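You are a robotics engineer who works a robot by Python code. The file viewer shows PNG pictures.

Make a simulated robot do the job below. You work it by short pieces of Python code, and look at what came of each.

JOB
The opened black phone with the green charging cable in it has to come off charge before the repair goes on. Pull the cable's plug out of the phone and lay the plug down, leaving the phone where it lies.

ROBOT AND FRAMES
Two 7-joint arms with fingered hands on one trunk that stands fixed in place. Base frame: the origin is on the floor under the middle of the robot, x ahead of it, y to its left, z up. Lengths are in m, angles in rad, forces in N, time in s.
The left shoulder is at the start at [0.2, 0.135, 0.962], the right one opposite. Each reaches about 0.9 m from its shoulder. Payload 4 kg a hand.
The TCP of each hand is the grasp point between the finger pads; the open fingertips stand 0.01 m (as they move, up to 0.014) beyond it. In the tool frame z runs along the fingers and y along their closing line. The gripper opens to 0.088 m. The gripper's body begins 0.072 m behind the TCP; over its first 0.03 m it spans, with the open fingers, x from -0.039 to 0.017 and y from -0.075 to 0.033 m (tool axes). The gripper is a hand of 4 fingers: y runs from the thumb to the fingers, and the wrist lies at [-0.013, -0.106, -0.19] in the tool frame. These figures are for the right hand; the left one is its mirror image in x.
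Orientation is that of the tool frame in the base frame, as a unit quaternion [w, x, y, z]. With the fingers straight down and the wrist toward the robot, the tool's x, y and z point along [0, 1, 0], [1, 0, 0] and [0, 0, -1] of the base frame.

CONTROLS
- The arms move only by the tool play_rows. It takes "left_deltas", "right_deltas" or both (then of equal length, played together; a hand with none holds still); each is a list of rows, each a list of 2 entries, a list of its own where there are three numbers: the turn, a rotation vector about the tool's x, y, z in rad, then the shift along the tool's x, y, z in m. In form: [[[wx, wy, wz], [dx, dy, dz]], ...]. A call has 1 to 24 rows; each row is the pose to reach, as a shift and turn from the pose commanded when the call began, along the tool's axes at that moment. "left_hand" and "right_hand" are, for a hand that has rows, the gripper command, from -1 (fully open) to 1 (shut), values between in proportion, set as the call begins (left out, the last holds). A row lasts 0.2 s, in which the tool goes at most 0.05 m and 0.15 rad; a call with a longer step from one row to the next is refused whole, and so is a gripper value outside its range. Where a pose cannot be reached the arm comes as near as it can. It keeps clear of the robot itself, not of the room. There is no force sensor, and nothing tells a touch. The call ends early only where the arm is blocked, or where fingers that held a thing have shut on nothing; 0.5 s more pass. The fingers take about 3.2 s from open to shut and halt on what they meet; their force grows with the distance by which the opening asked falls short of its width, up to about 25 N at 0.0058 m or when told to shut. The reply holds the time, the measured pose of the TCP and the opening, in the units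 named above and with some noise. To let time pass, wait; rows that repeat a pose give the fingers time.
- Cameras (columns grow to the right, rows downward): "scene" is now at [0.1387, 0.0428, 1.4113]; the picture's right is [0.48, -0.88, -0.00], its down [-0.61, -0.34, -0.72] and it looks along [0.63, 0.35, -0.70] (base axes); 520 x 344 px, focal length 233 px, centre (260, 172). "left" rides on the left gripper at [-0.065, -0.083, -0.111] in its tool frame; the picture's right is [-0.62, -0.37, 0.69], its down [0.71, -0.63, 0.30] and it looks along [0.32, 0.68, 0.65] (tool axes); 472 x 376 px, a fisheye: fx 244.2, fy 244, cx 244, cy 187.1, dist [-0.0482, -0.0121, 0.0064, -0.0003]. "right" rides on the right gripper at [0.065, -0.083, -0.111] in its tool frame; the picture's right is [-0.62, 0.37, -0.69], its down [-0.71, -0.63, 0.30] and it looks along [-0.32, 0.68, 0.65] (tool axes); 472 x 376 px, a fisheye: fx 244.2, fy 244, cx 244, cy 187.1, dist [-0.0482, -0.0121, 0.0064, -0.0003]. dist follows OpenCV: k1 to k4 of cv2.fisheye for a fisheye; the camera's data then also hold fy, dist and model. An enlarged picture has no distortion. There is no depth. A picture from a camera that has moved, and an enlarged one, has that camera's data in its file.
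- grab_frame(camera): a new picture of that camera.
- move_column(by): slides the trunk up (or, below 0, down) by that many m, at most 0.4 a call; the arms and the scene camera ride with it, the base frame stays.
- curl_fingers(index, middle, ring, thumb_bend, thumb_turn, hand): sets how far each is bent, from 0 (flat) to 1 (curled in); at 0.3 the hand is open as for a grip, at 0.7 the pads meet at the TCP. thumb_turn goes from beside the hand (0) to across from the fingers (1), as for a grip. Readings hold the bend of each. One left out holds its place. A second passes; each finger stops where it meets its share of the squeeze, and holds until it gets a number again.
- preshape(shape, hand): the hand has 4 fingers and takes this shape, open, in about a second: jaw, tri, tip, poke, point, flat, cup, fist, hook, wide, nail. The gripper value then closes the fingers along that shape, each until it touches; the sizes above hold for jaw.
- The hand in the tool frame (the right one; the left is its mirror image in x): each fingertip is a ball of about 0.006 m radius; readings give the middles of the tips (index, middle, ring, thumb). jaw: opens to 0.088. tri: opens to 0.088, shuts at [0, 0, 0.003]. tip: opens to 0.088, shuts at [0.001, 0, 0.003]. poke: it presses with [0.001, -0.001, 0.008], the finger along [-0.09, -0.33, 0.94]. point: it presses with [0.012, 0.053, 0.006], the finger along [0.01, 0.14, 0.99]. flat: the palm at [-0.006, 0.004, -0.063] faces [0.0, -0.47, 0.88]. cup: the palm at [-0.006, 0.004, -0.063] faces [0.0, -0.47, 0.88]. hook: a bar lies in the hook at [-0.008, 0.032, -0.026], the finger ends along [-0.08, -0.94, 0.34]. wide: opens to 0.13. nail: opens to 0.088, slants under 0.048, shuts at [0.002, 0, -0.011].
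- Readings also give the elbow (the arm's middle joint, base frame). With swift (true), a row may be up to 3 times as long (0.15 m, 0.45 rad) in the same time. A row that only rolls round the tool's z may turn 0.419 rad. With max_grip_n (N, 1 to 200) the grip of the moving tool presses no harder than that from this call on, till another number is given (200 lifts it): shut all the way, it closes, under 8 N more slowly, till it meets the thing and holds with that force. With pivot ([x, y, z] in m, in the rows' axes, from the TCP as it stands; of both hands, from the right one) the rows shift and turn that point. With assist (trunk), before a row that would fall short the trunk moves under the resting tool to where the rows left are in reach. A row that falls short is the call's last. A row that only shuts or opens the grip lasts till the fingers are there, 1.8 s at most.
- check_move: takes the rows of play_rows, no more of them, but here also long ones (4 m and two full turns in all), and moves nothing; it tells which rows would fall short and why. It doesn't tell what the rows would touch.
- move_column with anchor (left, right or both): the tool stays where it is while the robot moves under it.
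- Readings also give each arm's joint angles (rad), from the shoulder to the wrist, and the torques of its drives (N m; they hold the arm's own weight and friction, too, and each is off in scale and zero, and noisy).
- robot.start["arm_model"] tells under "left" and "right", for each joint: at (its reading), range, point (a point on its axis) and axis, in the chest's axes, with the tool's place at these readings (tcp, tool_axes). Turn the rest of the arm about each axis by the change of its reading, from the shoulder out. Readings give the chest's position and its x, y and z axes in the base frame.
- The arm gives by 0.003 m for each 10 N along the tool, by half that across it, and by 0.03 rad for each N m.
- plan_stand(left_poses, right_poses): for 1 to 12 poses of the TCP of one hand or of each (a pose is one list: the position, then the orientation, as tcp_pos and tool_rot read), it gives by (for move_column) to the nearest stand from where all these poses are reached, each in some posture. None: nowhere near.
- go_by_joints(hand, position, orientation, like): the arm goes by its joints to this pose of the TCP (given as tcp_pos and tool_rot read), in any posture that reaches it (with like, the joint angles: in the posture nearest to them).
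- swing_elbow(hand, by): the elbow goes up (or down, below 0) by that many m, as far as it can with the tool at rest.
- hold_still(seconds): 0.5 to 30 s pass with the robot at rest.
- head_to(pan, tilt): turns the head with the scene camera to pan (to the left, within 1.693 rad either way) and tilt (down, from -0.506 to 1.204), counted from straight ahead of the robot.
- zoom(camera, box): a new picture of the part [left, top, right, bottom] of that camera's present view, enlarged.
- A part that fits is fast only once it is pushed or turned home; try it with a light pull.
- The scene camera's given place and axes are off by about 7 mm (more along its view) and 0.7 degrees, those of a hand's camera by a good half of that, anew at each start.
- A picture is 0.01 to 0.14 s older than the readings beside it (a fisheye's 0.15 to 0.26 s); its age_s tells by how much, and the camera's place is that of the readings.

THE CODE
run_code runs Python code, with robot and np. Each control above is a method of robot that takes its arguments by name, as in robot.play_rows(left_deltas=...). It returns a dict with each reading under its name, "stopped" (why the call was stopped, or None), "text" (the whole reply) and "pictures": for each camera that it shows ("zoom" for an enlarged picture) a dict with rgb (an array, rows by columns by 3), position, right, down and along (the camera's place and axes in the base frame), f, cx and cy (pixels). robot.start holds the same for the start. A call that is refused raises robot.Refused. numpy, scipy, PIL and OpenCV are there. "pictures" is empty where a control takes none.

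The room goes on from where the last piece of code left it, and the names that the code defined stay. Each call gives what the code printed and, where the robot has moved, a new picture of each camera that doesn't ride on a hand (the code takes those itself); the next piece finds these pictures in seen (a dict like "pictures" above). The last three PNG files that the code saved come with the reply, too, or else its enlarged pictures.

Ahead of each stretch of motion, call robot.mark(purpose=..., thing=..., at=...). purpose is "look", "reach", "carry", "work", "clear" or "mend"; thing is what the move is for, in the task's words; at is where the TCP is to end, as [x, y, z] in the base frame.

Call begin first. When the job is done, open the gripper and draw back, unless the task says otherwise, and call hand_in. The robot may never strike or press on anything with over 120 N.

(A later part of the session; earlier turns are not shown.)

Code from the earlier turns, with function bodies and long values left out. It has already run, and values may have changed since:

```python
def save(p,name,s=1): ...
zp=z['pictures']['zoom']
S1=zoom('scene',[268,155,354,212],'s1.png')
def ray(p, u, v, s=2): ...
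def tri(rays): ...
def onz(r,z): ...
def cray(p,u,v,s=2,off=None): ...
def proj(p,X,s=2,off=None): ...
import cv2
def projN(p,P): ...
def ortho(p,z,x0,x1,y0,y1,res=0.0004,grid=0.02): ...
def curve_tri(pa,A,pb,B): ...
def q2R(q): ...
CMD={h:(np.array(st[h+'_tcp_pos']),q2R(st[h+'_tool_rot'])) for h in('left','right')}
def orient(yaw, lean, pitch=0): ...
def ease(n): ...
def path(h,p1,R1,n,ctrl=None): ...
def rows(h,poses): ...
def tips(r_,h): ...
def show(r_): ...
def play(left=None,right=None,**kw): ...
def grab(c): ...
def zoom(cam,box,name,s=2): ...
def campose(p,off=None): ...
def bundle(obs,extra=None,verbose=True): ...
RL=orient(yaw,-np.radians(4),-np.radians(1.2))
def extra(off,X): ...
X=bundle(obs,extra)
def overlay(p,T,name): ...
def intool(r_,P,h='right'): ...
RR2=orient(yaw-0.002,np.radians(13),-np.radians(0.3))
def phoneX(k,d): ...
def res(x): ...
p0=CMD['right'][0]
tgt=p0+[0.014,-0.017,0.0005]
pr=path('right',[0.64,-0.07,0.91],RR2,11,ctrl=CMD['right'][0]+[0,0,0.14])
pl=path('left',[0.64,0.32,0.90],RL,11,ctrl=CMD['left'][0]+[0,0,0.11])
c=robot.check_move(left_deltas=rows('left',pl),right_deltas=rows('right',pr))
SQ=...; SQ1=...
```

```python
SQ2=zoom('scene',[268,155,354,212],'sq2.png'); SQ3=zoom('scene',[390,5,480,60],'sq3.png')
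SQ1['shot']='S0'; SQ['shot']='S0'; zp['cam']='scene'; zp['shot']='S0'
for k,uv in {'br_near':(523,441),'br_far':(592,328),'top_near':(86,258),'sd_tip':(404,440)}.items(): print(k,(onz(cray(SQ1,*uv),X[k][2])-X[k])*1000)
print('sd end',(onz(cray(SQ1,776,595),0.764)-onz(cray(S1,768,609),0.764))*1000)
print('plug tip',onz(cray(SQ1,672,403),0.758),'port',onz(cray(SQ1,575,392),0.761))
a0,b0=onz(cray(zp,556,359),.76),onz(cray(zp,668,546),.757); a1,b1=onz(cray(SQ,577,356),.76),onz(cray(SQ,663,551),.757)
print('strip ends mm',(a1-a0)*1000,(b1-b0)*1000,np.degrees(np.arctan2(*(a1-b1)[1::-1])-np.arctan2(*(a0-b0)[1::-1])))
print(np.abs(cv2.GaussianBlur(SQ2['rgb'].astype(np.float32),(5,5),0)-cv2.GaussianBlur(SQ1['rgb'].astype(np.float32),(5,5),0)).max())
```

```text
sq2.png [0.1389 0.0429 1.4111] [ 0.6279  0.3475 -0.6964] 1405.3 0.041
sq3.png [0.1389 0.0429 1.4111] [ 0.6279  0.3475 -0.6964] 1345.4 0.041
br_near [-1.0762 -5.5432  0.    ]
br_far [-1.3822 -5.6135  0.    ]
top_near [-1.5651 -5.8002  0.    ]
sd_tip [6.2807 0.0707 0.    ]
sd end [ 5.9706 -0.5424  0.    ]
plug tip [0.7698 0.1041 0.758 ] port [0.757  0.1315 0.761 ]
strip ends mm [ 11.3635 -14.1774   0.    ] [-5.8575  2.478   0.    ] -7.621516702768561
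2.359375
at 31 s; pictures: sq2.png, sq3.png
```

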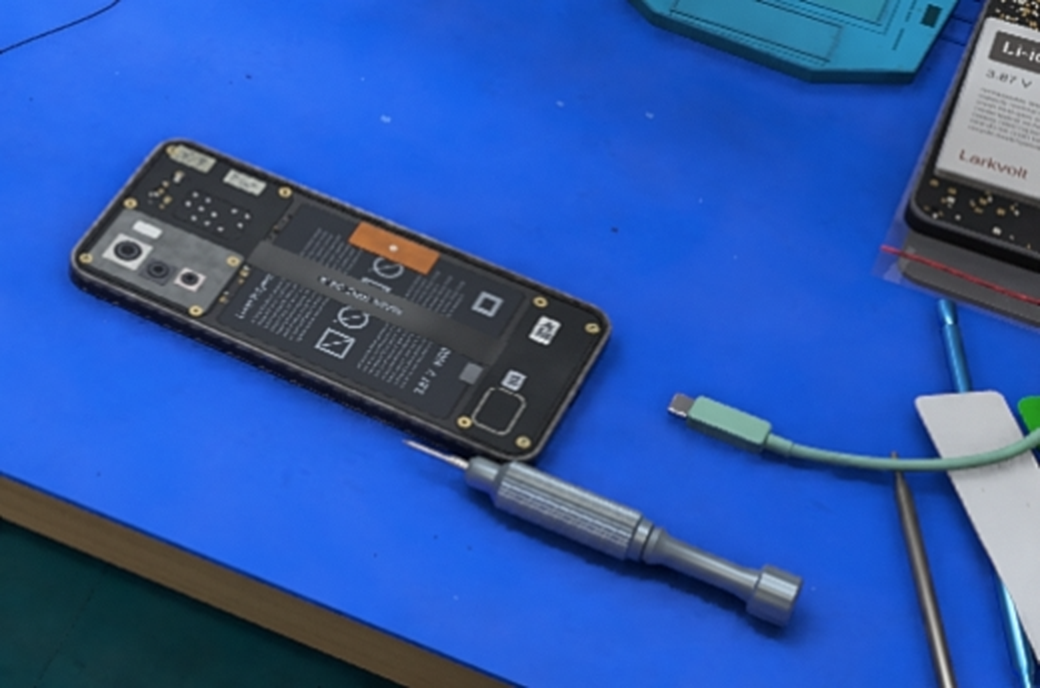

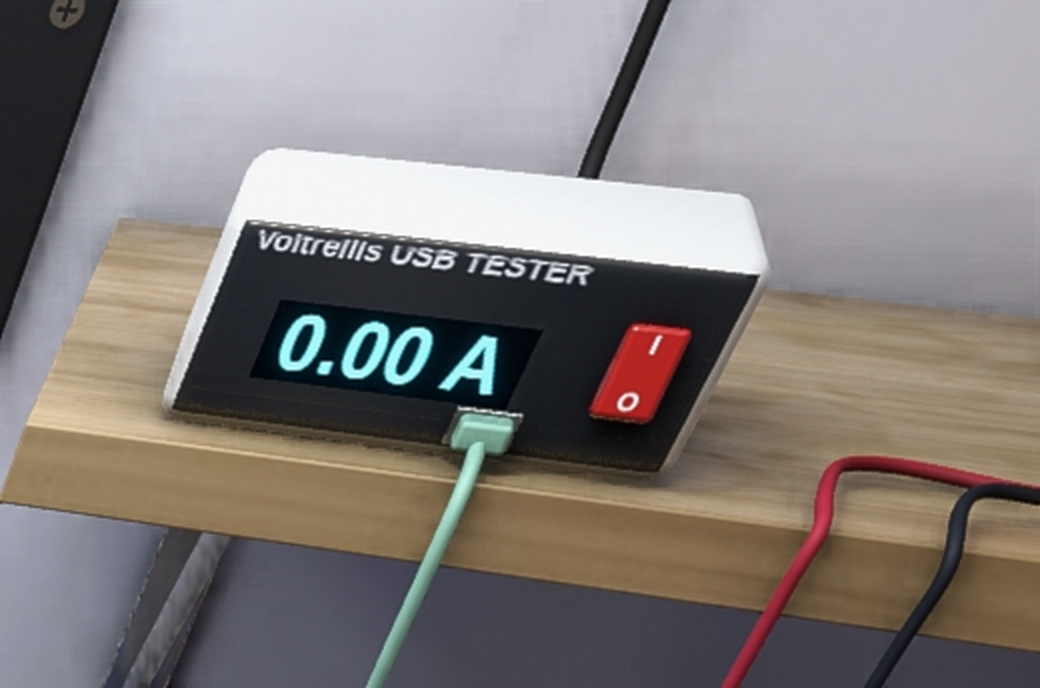

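Request:
hand_in()

```text
Handed in.
```

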